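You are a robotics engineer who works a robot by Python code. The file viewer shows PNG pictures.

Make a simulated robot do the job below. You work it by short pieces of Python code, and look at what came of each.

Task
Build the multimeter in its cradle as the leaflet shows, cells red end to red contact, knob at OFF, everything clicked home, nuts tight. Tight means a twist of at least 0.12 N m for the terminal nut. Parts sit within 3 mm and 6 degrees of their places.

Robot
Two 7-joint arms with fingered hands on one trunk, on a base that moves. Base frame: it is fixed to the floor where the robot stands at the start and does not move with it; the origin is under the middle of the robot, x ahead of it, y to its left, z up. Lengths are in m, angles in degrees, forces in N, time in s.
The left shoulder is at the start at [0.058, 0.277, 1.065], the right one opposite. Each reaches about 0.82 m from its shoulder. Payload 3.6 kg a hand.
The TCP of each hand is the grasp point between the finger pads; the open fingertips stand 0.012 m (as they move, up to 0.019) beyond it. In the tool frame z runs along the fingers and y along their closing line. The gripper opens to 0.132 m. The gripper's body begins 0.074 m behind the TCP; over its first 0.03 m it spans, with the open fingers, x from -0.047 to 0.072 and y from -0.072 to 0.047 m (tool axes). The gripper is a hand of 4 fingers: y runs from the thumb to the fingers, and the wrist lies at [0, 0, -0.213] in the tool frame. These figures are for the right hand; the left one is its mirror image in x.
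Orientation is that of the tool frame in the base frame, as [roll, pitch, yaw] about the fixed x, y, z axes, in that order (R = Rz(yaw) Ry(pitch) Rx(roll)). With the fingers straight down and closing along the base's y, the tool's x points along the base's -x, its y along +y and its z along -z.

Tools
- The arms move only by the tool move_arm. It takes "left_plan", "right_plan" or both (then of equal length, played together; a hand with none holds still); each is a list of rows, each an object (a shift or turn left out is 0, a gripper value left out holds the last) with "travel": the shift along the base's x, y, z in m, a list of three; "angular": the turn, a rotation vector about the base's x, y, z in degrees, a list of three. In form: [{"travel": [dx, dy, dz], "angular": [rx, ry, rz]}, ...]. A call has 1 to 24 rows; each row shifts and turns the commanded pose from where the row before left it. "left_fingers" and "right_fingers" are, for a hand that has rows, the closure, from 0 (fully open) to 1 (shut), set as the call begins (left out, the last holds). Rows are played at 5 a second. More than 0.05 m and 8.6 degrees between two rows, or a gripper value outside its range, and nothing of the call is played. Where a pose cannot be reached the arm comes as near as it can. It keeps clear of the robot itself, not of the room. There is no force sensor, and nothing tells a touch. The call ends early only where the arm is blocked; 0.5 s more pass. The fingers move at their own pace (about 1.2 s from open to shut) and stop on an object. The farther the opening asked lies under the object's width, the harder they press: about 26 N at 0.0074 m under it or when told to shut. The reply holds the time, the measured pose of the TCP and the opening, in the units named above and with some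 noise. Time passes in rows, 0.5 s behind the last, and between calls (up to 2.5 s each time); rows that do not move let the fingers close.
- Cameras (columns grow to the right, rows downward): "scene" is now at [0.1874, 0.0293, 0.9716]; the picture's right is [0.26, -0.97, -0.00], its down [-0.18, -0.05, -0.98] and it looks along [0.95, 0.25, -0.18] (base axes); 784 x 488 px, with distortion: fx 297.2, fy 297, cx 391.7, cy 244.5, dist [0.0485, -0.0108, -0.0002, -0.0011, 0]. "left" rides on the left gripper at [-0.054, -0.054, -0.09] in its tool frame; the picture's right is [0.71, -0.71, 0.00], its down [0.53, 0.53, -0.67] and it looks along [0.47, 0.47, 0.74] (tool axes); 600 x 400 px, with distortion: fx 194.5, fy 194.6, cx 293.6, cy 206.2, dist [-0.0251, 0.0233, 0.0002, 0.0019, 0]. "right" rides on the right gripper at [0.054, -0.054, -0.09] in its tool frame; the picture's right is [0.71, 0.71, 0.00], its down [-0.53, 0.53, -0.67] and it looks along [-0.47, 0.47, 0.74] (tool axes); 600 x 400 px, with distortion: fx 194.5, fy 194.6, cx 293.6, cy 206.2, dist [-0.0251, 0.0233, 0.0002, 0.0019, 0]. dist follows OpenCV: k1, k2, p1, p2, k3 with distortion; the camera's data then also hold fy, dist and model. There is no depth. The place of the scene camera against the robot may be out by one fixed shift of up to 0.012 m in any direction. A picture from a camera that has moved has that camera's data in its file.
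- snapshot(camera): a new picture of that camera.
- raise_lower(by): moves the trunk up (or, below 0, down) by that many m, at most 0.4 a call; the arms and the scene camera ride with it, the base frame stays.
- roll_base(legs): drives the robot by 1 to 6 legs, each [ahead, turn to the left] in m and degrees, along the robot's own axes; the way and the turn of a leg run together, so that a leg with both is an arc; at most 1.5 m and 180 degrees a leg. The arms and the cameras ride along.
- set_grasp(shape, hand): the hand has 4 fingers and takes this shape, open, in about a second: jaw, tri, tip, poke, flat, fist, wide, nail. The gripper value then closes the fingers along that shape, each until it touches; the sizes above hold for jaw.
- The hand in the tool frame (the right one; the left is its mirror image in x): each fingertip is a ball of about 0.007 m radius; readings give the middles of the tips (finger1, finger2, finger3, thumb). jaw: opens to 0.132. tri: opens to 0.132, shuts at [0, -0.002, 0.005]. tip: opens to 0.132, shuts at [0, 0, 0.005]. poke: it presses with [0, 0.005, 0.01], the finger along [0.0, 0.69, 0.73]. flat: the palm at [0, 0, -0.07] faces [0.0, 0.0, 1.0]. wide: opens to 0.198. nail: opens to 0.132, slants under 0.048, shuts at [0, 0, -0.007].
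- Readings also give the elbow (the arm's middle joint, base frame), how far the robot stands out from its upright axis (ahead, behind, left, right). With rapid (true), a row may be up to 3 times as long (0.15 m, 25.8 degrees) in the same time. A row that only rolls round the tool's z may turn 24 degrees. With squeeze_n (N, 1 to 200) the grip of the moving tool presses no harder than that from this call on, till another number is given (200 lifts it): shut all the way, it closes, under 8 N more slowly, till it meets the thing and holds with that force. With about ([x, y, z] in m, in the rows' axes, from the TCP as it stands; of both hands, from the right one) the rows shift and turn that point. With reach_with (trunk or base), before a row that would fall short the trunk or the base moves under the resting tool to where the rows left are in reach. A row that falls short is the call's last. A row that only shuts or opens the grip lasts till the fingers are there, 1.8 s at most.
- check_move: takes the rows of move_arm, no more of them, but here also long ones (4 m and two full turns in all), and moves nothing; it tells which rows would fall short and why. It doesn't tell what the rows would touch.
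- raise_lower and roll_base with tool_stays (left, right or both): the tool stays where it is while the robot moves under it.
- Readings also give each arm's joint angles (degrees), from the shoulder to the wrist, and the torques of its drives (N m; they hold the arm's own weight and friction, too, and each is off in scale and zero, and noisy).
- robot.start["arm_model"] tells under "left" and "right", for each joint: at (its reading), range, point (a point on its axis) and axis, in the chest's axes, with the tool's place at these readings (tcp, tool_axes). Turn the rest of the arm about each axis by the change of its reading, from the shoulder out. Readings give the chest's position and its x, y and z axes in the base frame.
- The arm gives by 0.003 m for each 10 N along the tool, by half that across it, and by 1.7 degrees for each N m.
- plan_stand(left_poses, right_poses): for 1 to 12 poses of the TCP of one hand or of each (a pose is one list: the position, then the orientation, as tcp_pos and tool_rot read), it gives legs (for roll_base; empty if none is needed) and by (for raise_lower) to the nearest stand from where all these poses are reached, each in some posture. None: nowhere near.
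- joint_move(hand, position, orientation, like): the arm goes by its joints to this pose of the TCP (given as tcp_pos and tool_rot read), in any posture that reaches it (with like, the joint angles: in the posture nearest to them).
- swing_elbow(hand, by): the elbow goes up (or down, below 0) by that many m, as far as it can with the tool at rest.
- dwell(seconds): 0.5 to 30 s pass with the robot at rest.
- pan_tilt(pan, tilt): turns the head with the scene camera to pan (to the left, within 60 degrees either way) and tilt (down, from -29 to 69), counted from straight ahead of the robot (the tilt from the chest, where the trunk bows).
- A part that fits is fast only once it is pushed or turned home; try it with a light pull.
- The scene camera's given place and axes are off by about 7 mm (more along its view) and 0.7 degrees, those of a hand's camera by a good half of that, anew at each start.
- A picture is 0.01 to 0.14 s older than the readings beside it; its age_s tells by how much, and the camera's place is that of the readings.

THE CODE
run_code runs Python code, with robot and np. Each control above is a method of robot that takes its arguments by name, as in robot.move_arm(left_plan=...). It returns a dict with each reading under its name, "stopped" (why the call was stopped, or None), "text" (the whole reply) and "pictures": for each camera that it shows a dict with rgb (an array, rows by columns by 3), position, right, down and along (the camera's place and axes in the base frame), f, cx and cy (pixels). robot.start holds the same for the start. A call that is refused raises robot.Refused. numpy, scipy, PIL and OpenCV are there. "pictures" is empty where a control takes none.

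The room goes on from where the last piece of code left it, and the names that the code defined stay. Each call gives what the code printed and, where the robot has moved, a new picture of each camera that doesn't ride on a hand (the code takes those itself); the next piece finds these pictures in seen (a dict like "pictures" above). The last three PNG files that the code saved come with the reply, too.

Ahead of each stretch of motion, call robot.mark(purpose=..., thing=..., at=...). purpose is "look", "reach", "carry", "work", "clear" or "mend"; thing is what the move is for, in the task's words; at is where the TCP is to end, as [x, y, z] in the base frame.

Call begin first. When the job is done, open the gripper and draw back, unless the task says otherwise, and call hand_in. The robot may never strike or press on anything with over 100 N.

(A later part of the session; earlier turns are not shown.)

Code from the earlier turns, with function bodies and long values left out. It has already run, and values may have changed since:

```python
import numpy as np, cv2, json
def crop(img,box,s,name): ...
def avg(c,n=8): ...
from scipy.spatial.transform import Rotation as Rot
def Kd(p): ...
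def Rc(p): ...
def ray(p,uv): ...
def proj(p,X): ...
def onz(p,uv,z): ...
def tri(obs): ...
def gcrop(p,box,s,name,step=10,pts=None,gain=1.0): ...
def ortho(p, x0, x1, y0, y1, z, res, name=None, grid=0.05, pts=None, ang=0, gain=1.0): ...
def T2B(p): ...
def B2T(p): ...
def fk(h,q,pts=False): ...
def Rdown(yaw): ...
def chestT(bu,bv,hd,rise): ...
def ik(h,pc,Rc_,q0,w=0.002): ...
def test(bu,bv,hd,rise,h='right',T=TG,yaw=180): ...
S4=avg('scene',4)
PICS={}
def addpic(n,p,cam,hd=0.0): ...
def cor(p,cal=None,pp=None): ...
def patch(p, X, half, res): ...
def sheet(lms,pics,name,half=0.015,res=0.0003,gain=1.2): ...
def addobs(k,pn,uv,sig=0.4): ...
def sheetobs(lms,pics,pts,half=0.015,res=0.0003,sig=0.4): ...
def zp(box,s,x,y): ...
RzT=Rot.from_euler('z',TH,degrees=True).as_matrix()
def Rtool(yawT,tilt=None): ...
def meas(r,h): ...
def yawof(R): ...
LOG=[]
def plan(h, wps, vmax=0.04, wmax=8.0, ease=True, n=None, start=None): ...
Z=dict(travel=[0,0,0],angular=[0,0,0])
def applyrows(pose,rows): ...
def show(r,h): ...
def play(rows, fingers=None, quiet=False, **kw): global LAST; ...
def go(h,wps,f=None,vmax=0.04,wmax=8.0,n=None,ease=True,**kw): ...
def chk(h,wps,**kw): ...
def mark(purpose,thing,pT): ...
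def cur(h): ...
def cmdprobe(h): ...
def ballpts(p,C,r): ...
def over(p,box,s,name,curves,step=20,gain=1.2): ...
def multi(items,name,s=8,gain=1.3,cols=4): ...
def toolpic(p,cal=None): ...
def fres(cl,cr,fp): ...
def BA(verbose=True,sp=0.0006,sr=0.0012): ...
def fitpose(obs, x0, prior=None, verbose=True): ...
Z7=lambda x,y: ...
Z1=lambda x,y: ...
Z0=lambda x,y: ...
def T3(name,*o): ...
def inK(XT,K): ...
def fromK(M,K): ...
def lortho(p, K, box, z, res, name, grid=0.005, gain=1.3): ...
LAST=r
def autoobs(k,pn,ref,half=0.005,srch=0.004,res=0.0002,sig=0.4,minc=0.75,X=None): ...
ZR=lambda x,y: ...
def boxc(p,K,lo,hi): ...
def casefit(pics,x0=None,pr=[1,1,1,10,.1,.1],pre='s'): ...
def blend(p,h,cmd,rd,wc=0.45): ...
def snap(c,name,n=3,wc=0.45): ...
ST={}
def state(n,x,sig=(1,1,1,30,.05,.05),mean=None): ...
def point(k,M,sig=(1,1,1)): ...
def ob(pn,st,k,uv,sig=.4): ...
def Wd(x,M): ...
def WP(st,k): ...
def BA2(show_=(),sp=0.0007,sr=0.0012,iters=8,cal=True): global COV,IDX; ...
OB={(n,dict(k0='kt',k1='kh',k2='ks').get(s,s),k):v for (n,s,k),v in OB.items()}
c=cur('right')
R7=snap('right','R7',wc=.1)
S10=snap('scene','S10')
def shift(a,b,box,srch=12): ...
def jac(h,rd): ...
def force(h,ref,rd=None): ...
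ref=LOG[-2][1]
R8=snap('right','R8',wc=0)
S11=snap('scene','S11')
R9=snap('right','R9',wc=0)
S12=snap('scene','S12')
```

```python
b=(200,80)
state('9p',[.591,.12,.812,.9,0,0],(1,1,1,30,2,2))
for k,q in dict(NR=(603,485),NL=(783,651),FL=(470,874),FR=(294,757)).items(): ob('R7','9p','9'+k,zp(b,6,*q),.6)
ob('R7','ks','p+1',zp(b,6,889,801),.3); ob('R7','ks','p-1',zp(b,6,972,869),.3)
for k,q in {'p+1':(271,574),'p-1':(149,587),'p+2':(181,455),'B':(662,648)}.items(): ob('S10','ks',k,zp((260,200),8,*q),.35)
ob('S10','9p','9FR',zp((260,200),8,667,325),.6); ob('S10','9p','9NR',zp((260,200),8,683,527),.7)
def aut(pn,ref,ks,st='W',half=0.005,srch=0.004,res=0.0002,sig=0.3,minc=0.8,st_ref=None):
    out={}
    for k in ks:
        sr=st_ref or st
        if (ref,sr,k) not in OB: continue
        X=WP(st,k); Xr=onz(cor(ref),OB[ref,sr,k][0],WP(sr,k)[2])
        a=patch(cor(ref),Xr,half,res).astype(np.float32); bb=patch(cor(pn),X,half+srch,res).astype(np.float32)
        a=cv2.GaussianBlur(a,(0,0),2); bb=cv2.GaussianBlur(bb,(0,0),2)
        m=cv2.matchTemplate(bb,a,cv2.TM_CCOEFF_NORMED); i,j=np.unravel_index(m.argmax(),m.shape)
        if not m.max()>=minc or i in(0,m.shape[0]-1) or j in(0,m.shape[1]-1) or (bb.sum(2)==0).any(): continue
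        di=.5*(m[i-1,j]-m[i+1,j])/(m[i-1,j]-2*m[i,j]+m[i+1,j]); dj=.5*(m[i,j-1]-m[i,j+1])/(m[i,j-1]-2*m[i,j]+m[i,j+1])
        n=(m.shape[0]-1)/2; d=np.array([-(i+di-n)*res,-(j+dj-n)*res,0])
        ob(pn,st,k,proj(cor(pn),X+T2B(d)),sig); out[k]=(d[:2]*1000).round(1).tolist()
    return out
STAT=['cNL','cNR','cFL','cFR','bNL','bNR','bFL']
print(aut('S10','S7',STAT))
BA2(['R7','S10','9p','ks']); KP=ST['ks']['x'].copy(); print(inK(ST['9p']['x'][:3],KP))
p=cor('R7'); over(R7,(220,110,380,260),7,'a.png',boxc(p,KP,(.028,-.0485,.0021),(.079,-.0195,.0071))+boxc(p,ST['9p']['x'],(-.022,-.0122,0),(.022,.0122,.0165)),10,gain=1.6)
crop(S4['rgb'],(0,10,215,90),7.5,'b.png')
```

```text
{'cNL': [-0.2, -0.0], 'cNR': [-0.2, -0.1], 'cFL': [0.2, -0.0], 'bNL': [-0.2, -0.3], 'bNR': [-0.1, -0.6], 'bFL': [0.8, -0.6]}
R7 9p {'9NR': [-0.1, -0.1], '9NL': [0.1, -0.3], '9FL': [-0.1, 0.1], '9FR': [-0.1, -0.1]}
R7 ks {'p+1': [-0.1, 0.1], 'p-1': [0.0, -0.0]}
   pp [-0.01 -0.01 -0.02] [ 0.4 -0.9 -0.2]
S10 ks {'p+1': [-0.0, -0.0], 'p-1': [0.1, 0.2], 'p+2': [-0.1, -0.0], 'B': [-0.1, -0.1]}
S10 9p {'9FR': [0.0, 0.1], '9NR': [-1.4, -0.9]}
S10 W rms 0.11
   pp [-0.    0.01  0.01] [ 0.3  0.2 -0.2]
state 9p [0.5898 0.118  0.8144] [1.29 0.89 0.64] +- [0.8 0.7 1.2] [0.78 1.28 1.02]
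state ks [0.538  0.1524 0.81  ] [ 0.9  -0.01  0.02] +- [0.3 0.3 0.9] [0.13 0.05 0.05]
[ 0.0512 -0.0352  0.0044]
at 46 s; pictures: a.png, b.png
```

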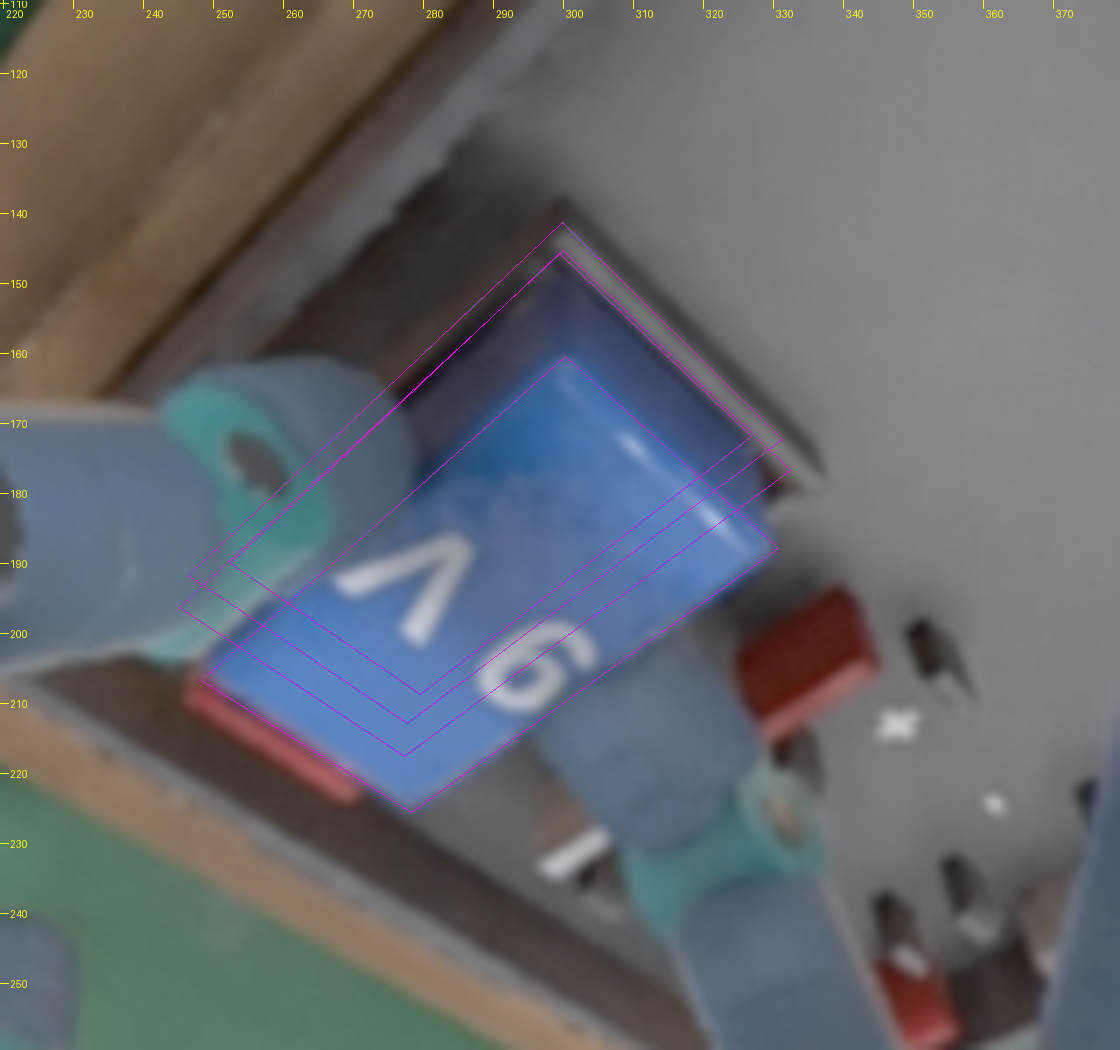

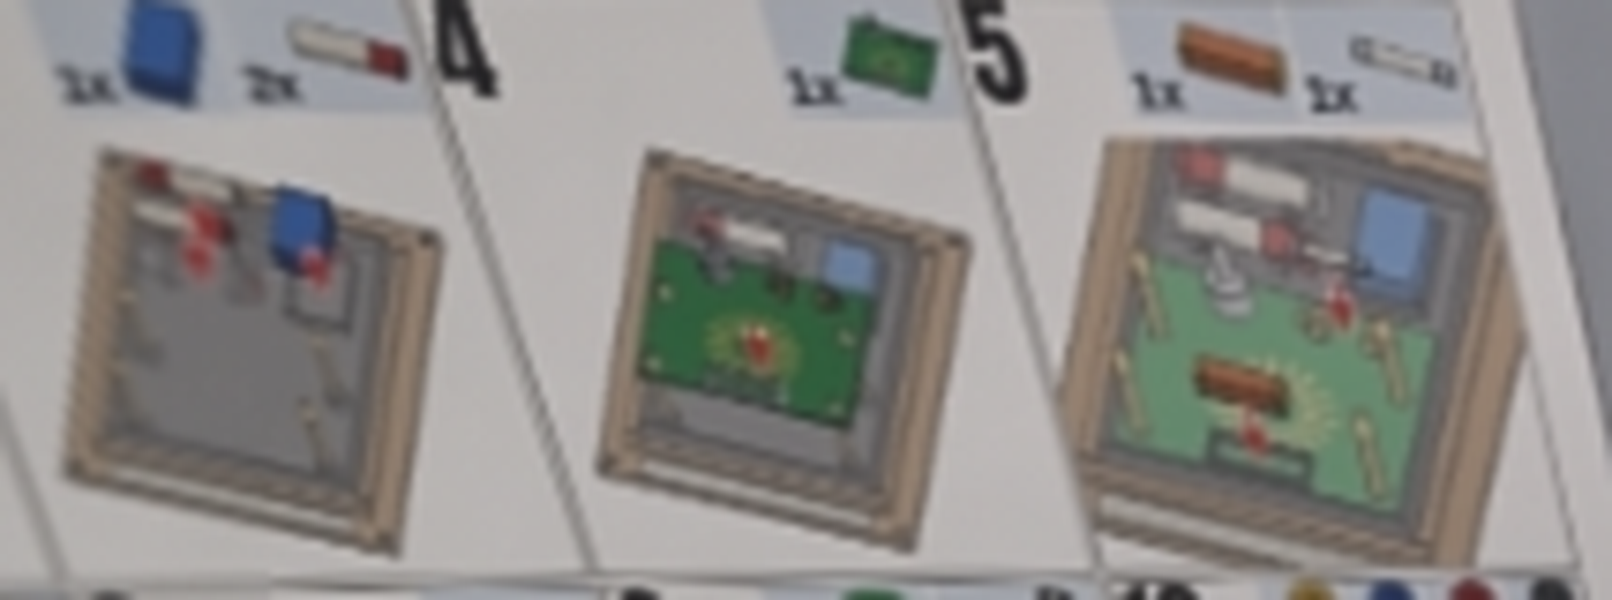

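```python
c=cur('right'); c[:2]+=[.0005,.0003]; c[2]=0.8195
go('right',[(c,None)],n=4); force('right',ref); print(LAST['right_fingertips'])
R10=snap('right','R10',wc=0)
print('block',shift(R7,R10,(268,185,305,212)),'floor',shift(R7,R10,(342,207,366,228)))
c[2]=0.8315
go('right',[(c,None)],n=3); force('right',ref)
R11=snap('right','R11',wc=0)
print('block',shift(R7,R11,(268,185,305,212)),'floor',shift(R7,R11,(342,207,366,228)))
gcrop(R10,(200,80,420,280),5,'a.png',20,gain=1.6);gcrop(R11,(200,80,420,280),5,'b.png',20,gain=1.6)
```

```text
t46.5 right T[0.5913 0.1226 0.8272] yaw -179.0 err mm [-1.1  2.5  7.7] deg [ 0.21 -0.4   0.1 ] open 0.0296 stop None
   q [55.5, 29.6, -73.6, 89.8, 61.3, -80.0, 4.8] tq [5.85, 2.58, 2.18, 0.12, -0.51, 1.07, 0.2]
   force by hand N [  1.9   4.8 -20.1] Nm [-0.12  0.06  0.06]
[[0.0836, 0.0001, 0.0003], [0.0005, 0.016, 0.0022], [-0.0769, 0.0001, 0.0035], [0.0, -0.0168, 0.0029]]
block (array([-0.11,  0.76]), 0.99) floor (array([0.38, 0.17]), 0.96)
t47.5 right T[0.5928 0.1207 0.8319] yaw -179.0 err mm [0.4 0.6 0.4] deg [ 0.  -0.2  0.1] open 0.0294 stop None
   q [55.8, 29.9, -73.4, 90.4, 61.7, -80.6, 5.1] tq [12.32, 4.07, 6.16, 3.02, -0.14, 0.19, 0.27]
   force by hand N [0.1 0.1 0.6] Nm [-0.08 -0.    0.  ]
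block (array([0.24, 0.32]), 0.98) floor (array([ 0.34, -2.59]), 0.93)
at 47 s; pictures: scene, a.png, b.png
```

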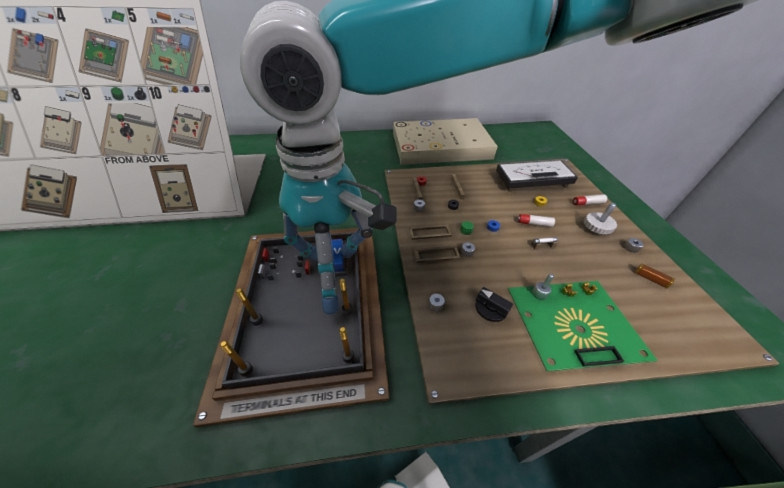

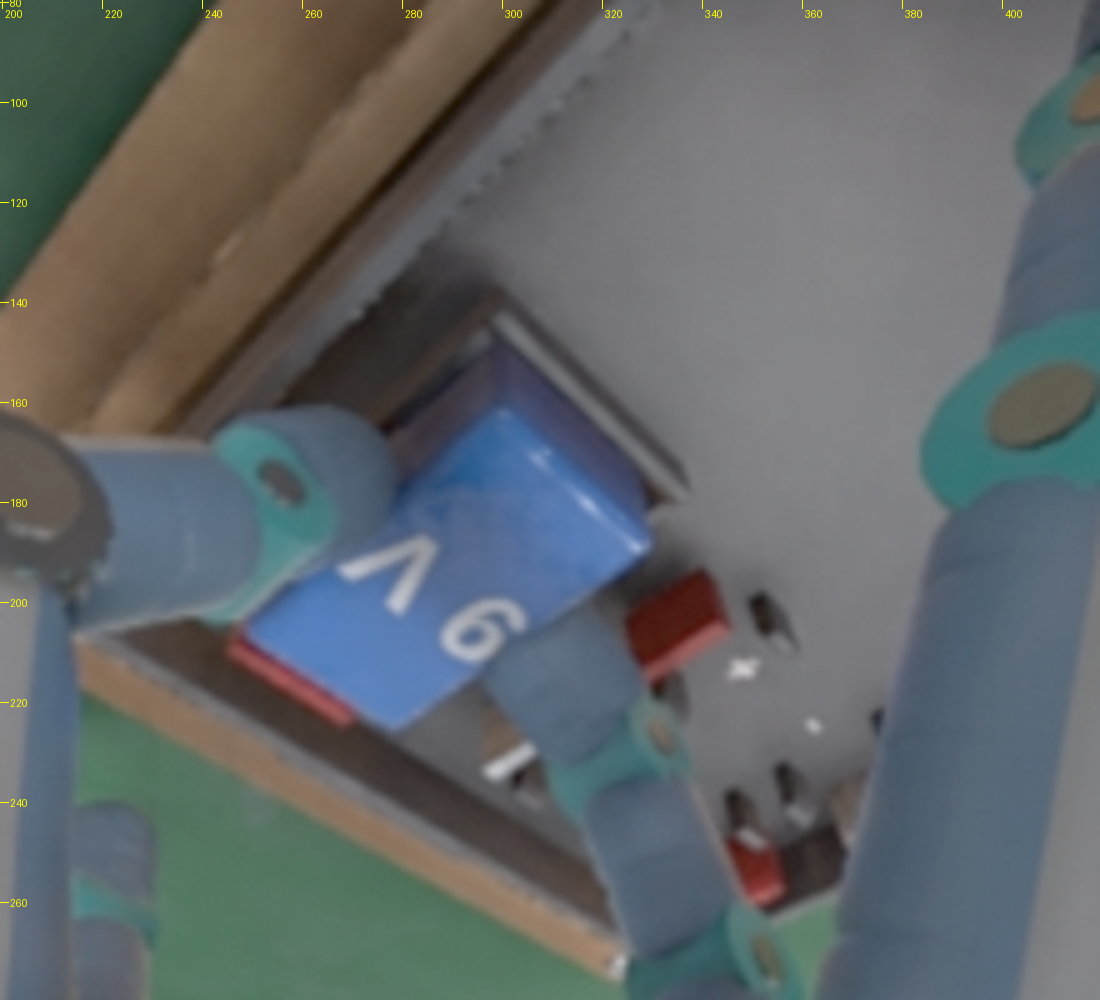

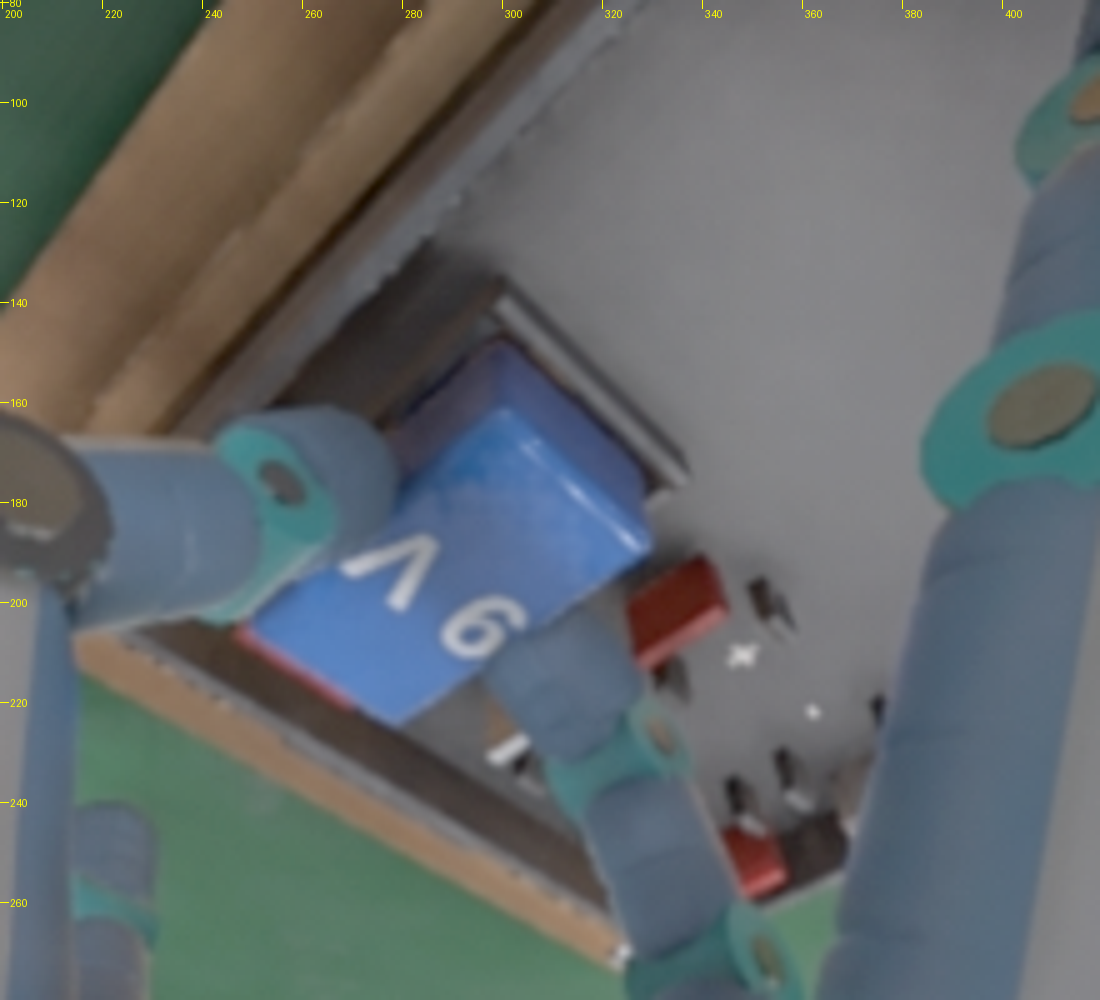

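```python
mark('carry','9 V block',[c[0],c[1],0.828])
c[2]=0.8280; c[1]-=0.0002
go('right',[(c,None)],n=1,quiet=True)
mark('clear','9 V block',[c[0],c[1],0.89])
r=play({'right':[Z]},{'right':0.77}); print(r['right_fingertips'])
go('right',[(c+[0,0,0.062],None)],vmax=0.025,quiet=True)
R12=snap('right','R12'); S13=snap('scene','S13')
mark('reach','cell',[0.68,-0.291,0.819])
go('right',[([0.62,0.0,0.915],25),([0.675,-0.25,0.90],55),([0.68,-0.291,0.872],Rtool(270.5))])
R13=snap('right','R13'); S14=snap('scene','S14'); print(LAST['right_fingertips'])
gcrop(R12,(150,20,450,260),4,'a.png',20,gain=1.5);gcrop(R13,(0,0,600,400),2.5,'b.png',50,gain=1.1)
gcrop(S14,(230,215,400,330),8,'c.png',10,gain=1.5)
```

```text
t48.6 right T[0.5911 0.1196 0.8299] yaw -178.9 err mm [-1.3 -0.2  1.9] deg [ 0.1 -0.1  0.2] open 0.03 stop None
   q [55.6, 29.9, -73.5, 90.3, 61.5, -80.3, 5.0] tq [10.31, 4.54, 5.63, 2.26, -0.23, 0.14, 0.22]
[[0.0836, 0.0001, 0.0003], [0.0, 0.0167, 0.002], [-0.0769, 0.0001, 0.0035], [0.0003, -0.0192, 0.0044]]
t53.3 right T[ 0.6773 -0.2929  0.8722] yaw -89.6 err mm [-2.7 -1.9  0.2] deg [ 0.   0.  -0.1] open 0.0308 stop None
   q [37.1, 93.8, -73.1, 106.3, 85.2, -51.7, -131.2] tq [5.72, 11.43, 5.62, 1.0, -0.22, 0.13, 0.26]
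[[0.0836, 0.0001, 0.0003], [-0.0002, 0.018, 0.0028], [-0.0769, 0.0001, 0.0035], [0.0003, -0.017, 0.002]]
at 53 s; pictures: scene, a.png, b.png, c.png
```

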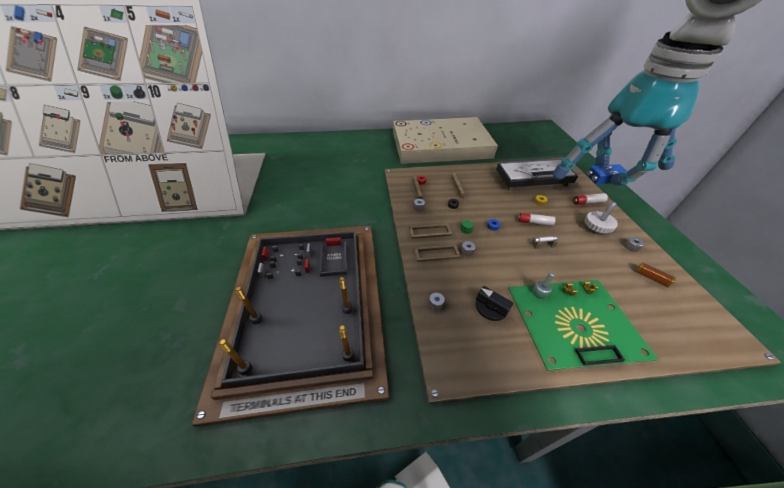

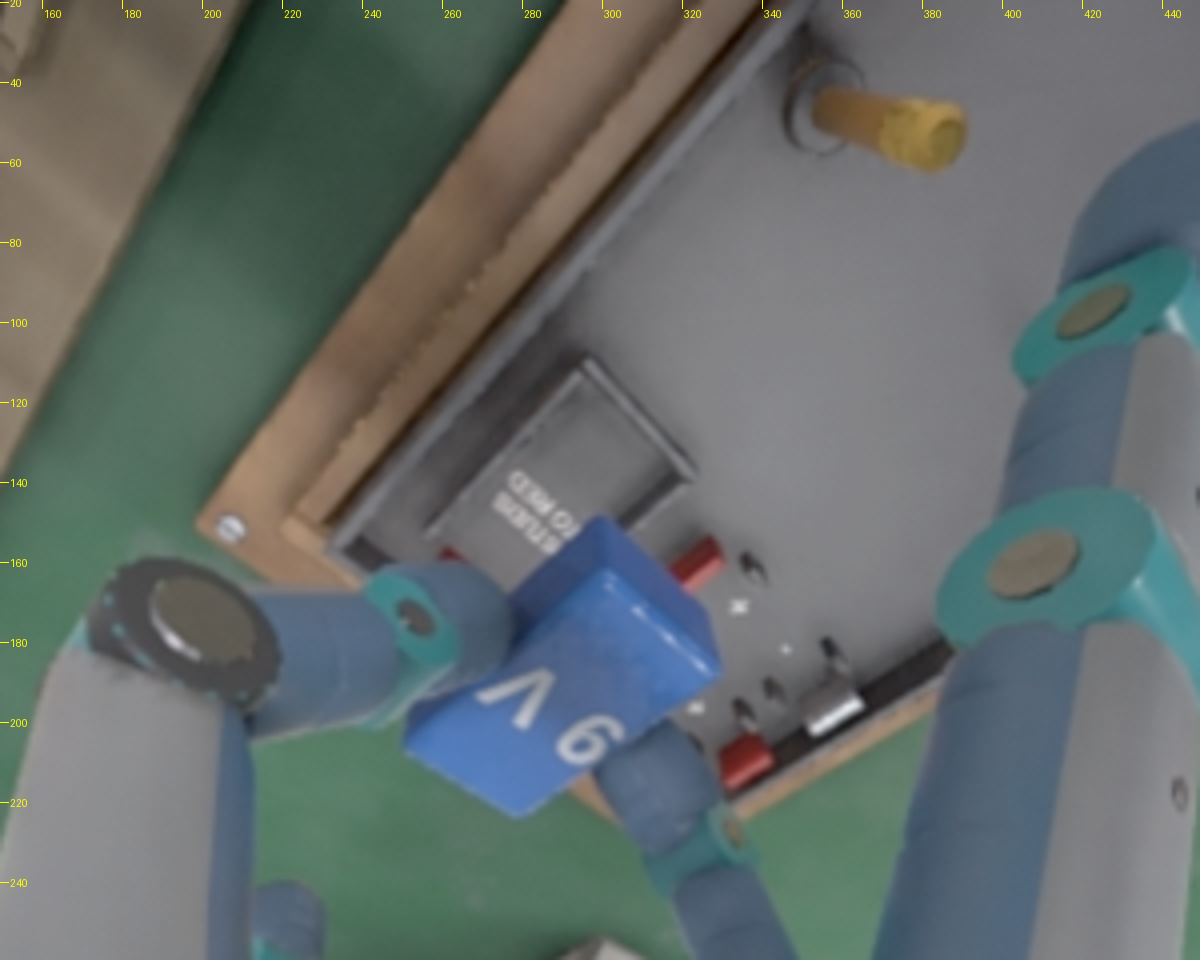

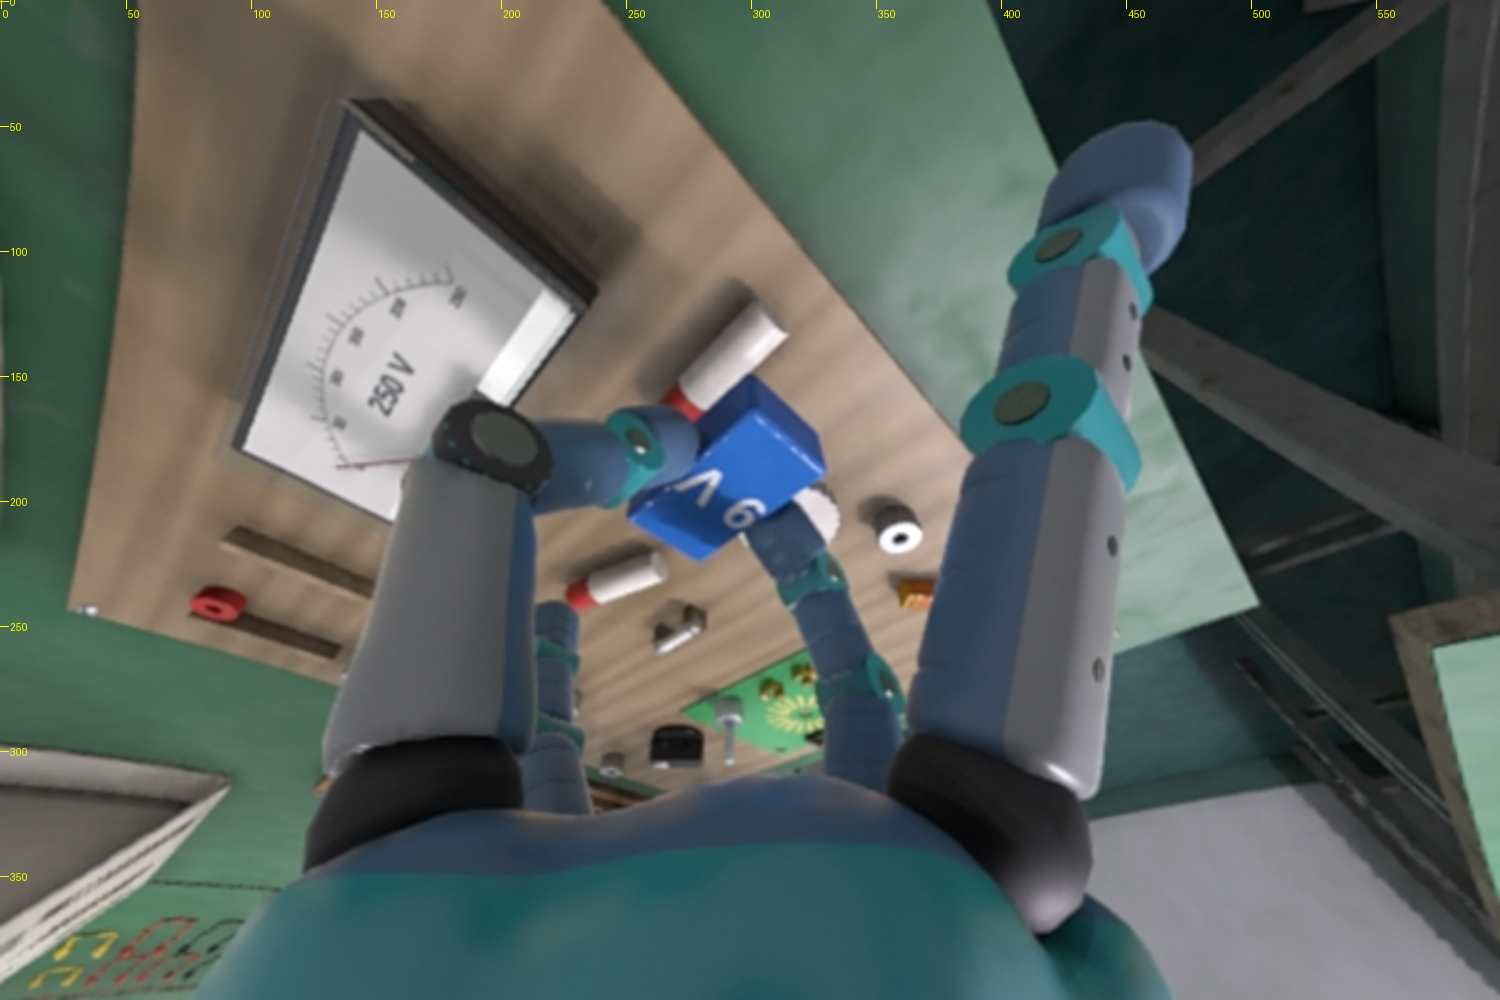

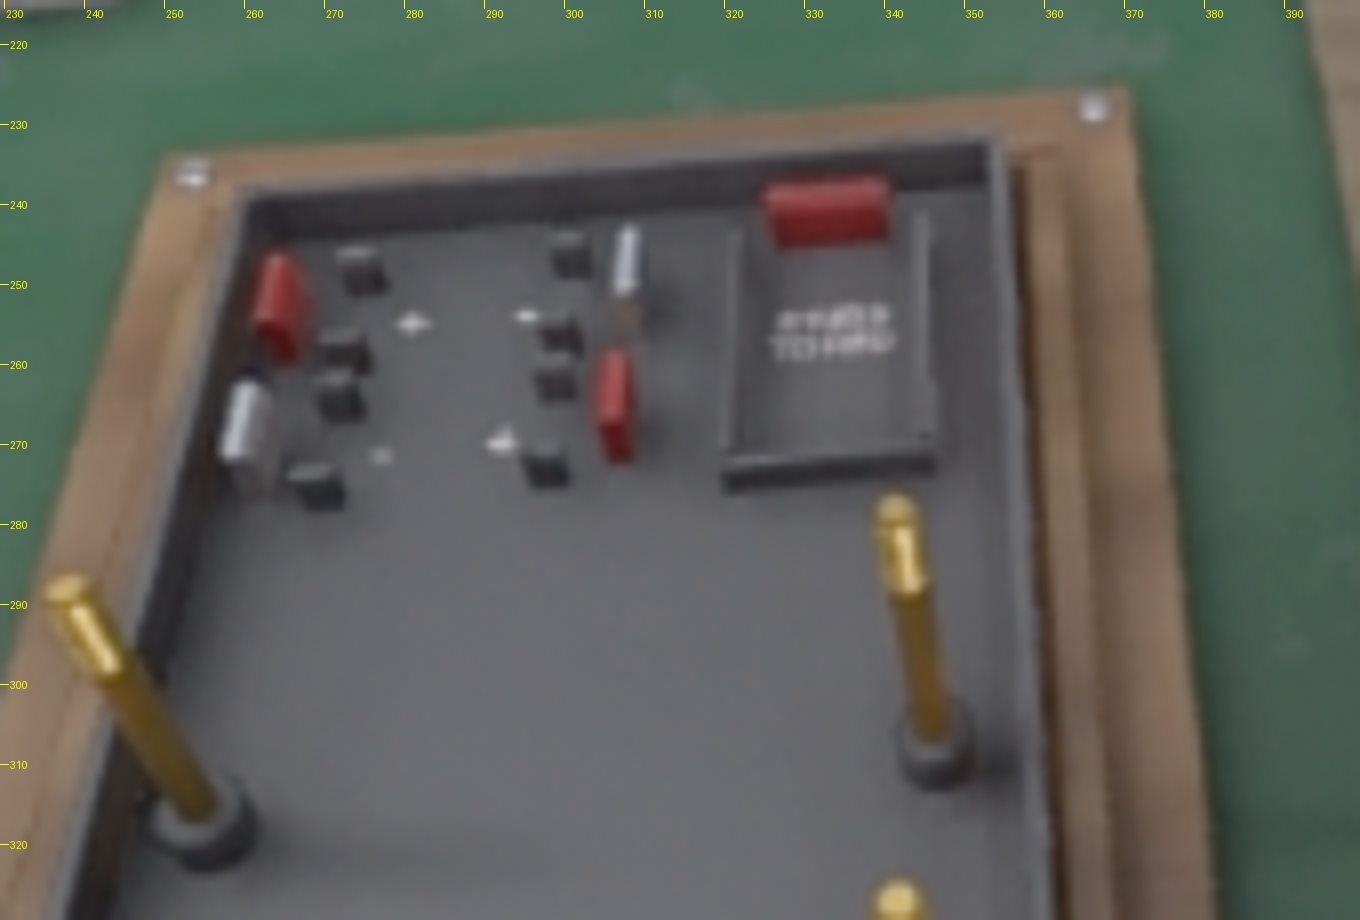

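```python
mark('mend','9 V block',[0.592,0.1195,0.828])
go('right',[([0.675,-0.24,0.90],-12),([0.61,0.02,0.91],-62),([0.592,0.1195,0.885],Rtool(181.0)),([0.592,0.1195,0.845],None)],f=0.88)
R14=snap('right','R14'); S15=snap('scene','S15'); print(LAST['right_fingertips'])
print('block',shift(R7,R14,(268,185,305,212)))
print(aut('S15','S7',STAT)); state('ks2',KP); print(aut('S15','S7',['p+1','p-1','p+2','A','C','D'],'ks2',st_ref='ks',half=.004),aut('R14','R6',['p+1','p-1'],'ks2',st_ref='ks',half=.004))
gcrop(R14,(200,40,460,260),5,'a.png',20,gain=1.6)
```

```text
t56.7 right T[0.5907 0.119  0.8444] yaw -178.8 err mm [-1.3 -0.5 -0.6] deg [ 0.  -0.1  0.2] open 0.029 stop None
   q [56.8, 31.1, -73.0, 92.9, 62.8, -81.8, 6.2] tq [11.45, 4.19, 6.38, 3.05, -0.07, 0.23, 0.21]
[[0.0784, -0.0004, 0.0032], [0.0, 0.016, 0.0035], [-0.0764, 0.0002, 0.0036], [0.0003, -0.0172, 0.003]]
block (array([-0.2 , -0.12]), 0.98)
{'cNL': [-0.1, -0.1], 'cNR': [-0.1, -0.2], 'cFL': [-0.4, 0.3], 'bNL': [-0.1, -0.3], 'bNR': [-0.2, -0.5], 'bFL': [-0.0, 0.2]}
{'p+1': [0.7, 0.7], 'p-1': [0.8, 0.4], 'p+2': [0.4, 0.6], 'A': [0.8, -0.4], 'C': [0.8, 0.3], 'D': [0.6, 0.3]} {'p+1': [0.9, 2.2], 'p-1': [0.6, 1.8]}
at 57 s; pictures: scene, a.png
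```

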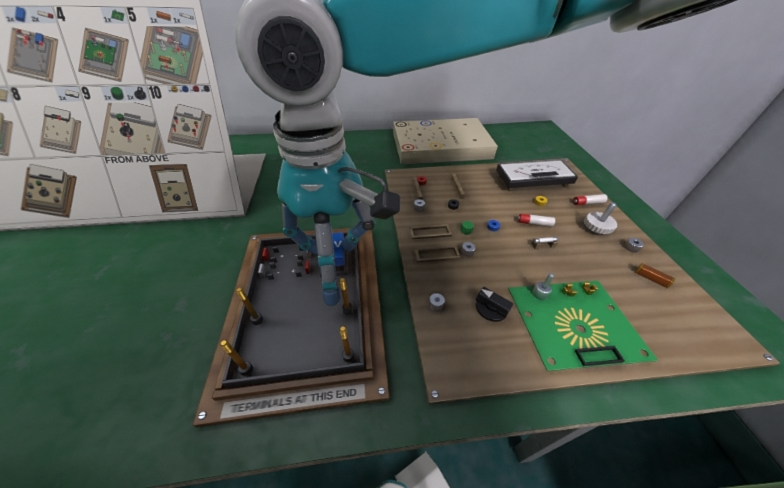

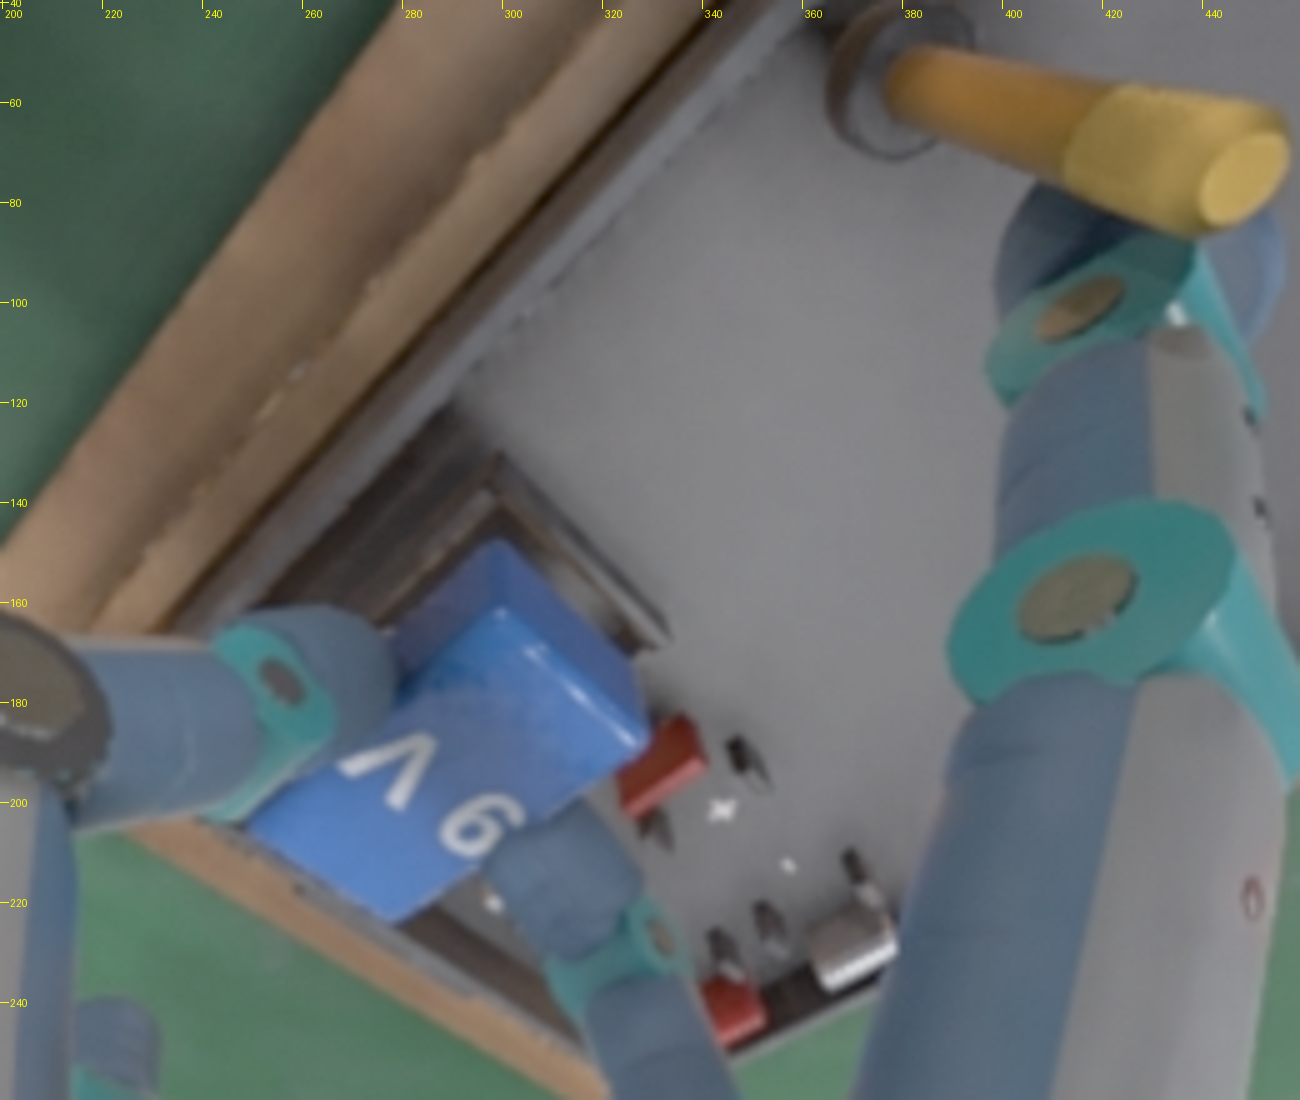

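```python
ob('R14','ks2','B',zp((200,40),5,1244,179),.4); BA2(['ks2','R14']); KP=ST['ks2']['x'].copy()
c=np.array([0.5931,0.1210,0.8288])
go('right',[(c+[0,0,.009],None),(c,None)],vmax=0.005,ease=False); force('right',ref)
R15=snap('right','R15',wc=.1)
print('block',shift(R7,R15,(268,185,305,212)),'floor',shift(R7,R15,(342,207,366,228)))
mark('clear','9 V block',[c[0],c[1],0.89])
r=play({'right':[Z,Z]},{'right':0.71}); print(r['right_fingertips'])
R16=snap('right','R16',wc=.1)
gcrop(R15,(200,80,420,280),5,'a.png',20,gain=1.6);gcrop(R16,(200,80,420,280),5,'b.png',20,gain=1.6)
```

```text
state ks2 [0.5386 0.1529 0.8107] [ 1.09 -0.02  0.03] +- [0.4 0.3 0.9] [0.15 0.05 0.05]
R14 ks2 {'p+1': [0.1, -0.0], 'p-1': [0.1, 0.3], 'B': [-0.2, -0.3]}
   pp [ 0.02 -0.01  0.03] [ 0.  -0.9 -0.3]
t57.9 right T[0.592  0.1214 0.8288] yaw -178.7 err mm [-1.1  0.4  0. ] deg [ 0.1 -0.2  0.3] open 0.029 stop None
   q [55.9, 29.9, -73.7, 90.3, 61.7, -80.3, 5.1] tq [10.43, 4.26, 5.57, 3.05, -0.08, 0.23, 0.3]
   force by hand N [-0.4 -0.2 -2.3] Nm [ 0.   -0.02 -0.03]
block (array([0.01, 0.02]), 0.98) floor (array([-0.68, -1.05]), 0.97)
t59.4 right T[0.5918 0.1213 0.8287] yaw -178.8 err mm [-1.3  0.3 -0.1] deg [ 0.1 -0.1  0.2] open 0.0375 stop None
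   q [55.9, 29.9, -73.7, 90.4, 61.7, -80.3, 5.2] tq [11.37, 3.97, 5.62, 2.49, -0.08, -0.03, 0.24]
[[0.0885, 0.0, -0.0033], [0.0002, 0.0245, 0.0058], [-0.092, 0.0, -0.0063], [-0.0003, -0.0223, 0.0042]]
at 59 s; pictures: scene, a.png, b.png
```

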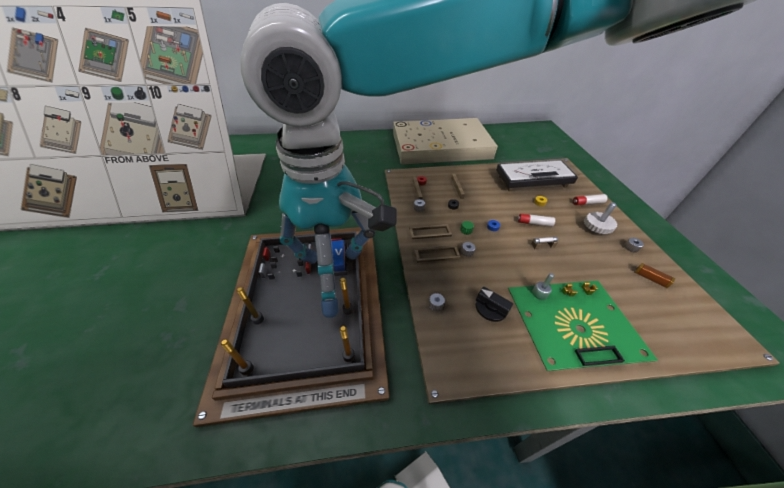

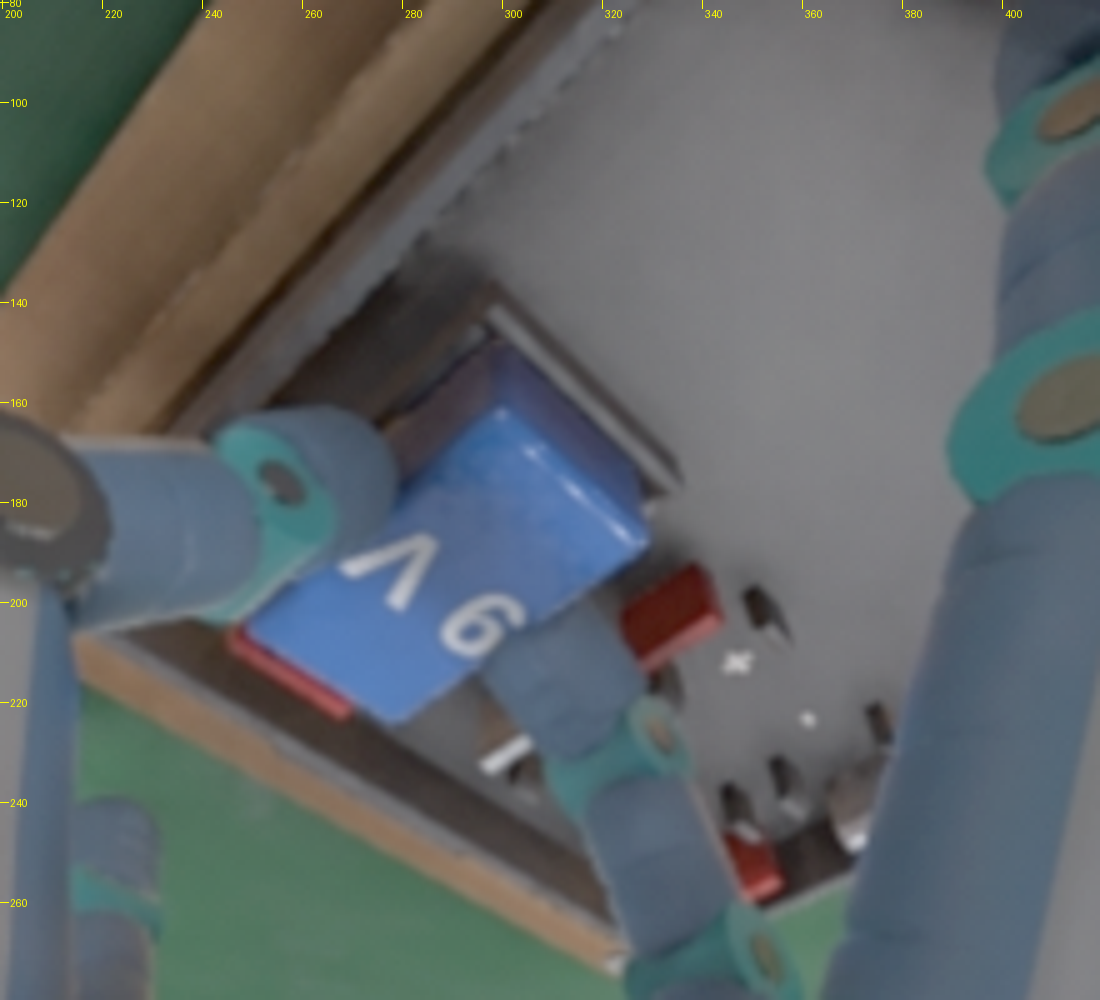

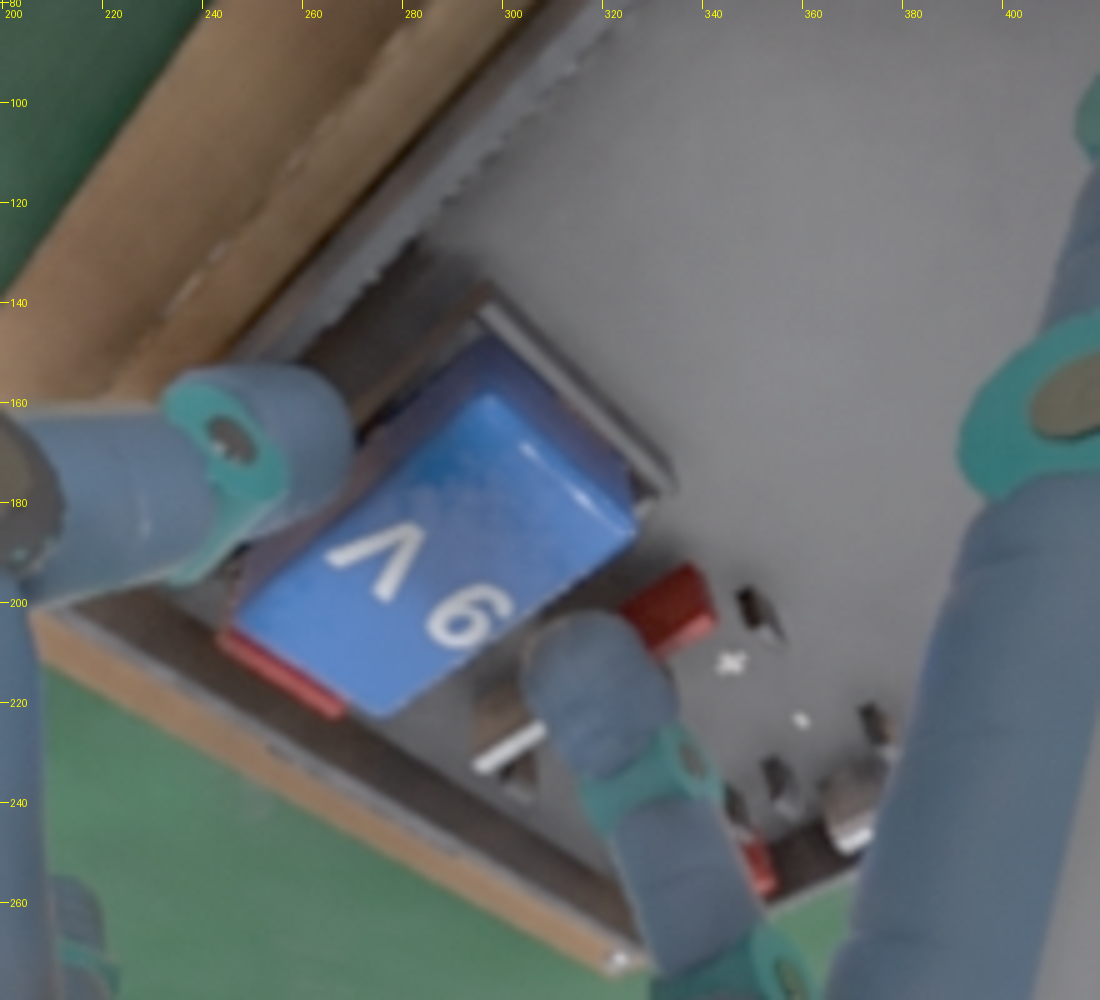

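```python
S16=snap('scene','S16')
b=(200,80); state('9r',[.591,.12,.812,.9,0,0],(1,1,1,30,.5,.5)); state('ks3',KP)
d,_=shift(R7,R16,(268,185,305,212)); print(d,shift(R15,R16,(342,207,366,228)))
for k,q in dict(NR=(489,391),NL=(640,531),FL=(380,718),FR=(232,621)).items(): ob('R16','9r','9'+k,zp(b,5,*q),.6)
print(aut('S16','S7',STAT),aut('S16','S7',['p+1','p-1','p+2','A','C','D'],'ks3',st_ref='ks',half=.004),aut('R16','R7',['p+1','p-1'],'ks3',st_ref='ks',half=.004))
gcrop(S16,(300,220,380,300),14,'a.png',10,gain=1.5); gcrop(PICS['S10'],(300,220,380,300),14,'b.png',10,gain=1.5)
print(shift(S10,S16,(334,247,343,257),5),shift(S10,S16,(260,246,286,282),5))
```

```text
[-2.51 -1.71] (array([-1.24,  0.15]), 0.98)
{'cNL': [-0.2, -0.0], 'cNR': [-0.2, -0.1], 'cFL': [-0.2, 0.4], 'bNL': [-0.2, -0.0], 'bNR': [-0.2, -0.4], 'bFL': [0.1, -0.0]} {'p+1': [0.3, -1.0], 'p-1': [0.5, -1.4], 'p+2': [0.1, -0.9], 'A': [-0.2, -0.6], 'C': [0.5, -0.3], 'D': [0.3, -0.6]} {'p+1': [0.1, -1.3], 'p-1': [0.2, -1.2]}
(array([-0.04, -0.78]), 0.95) (array([ 0.17, -1.18]), 0.96)
at 59 s; pictures: a.png, b.png
```

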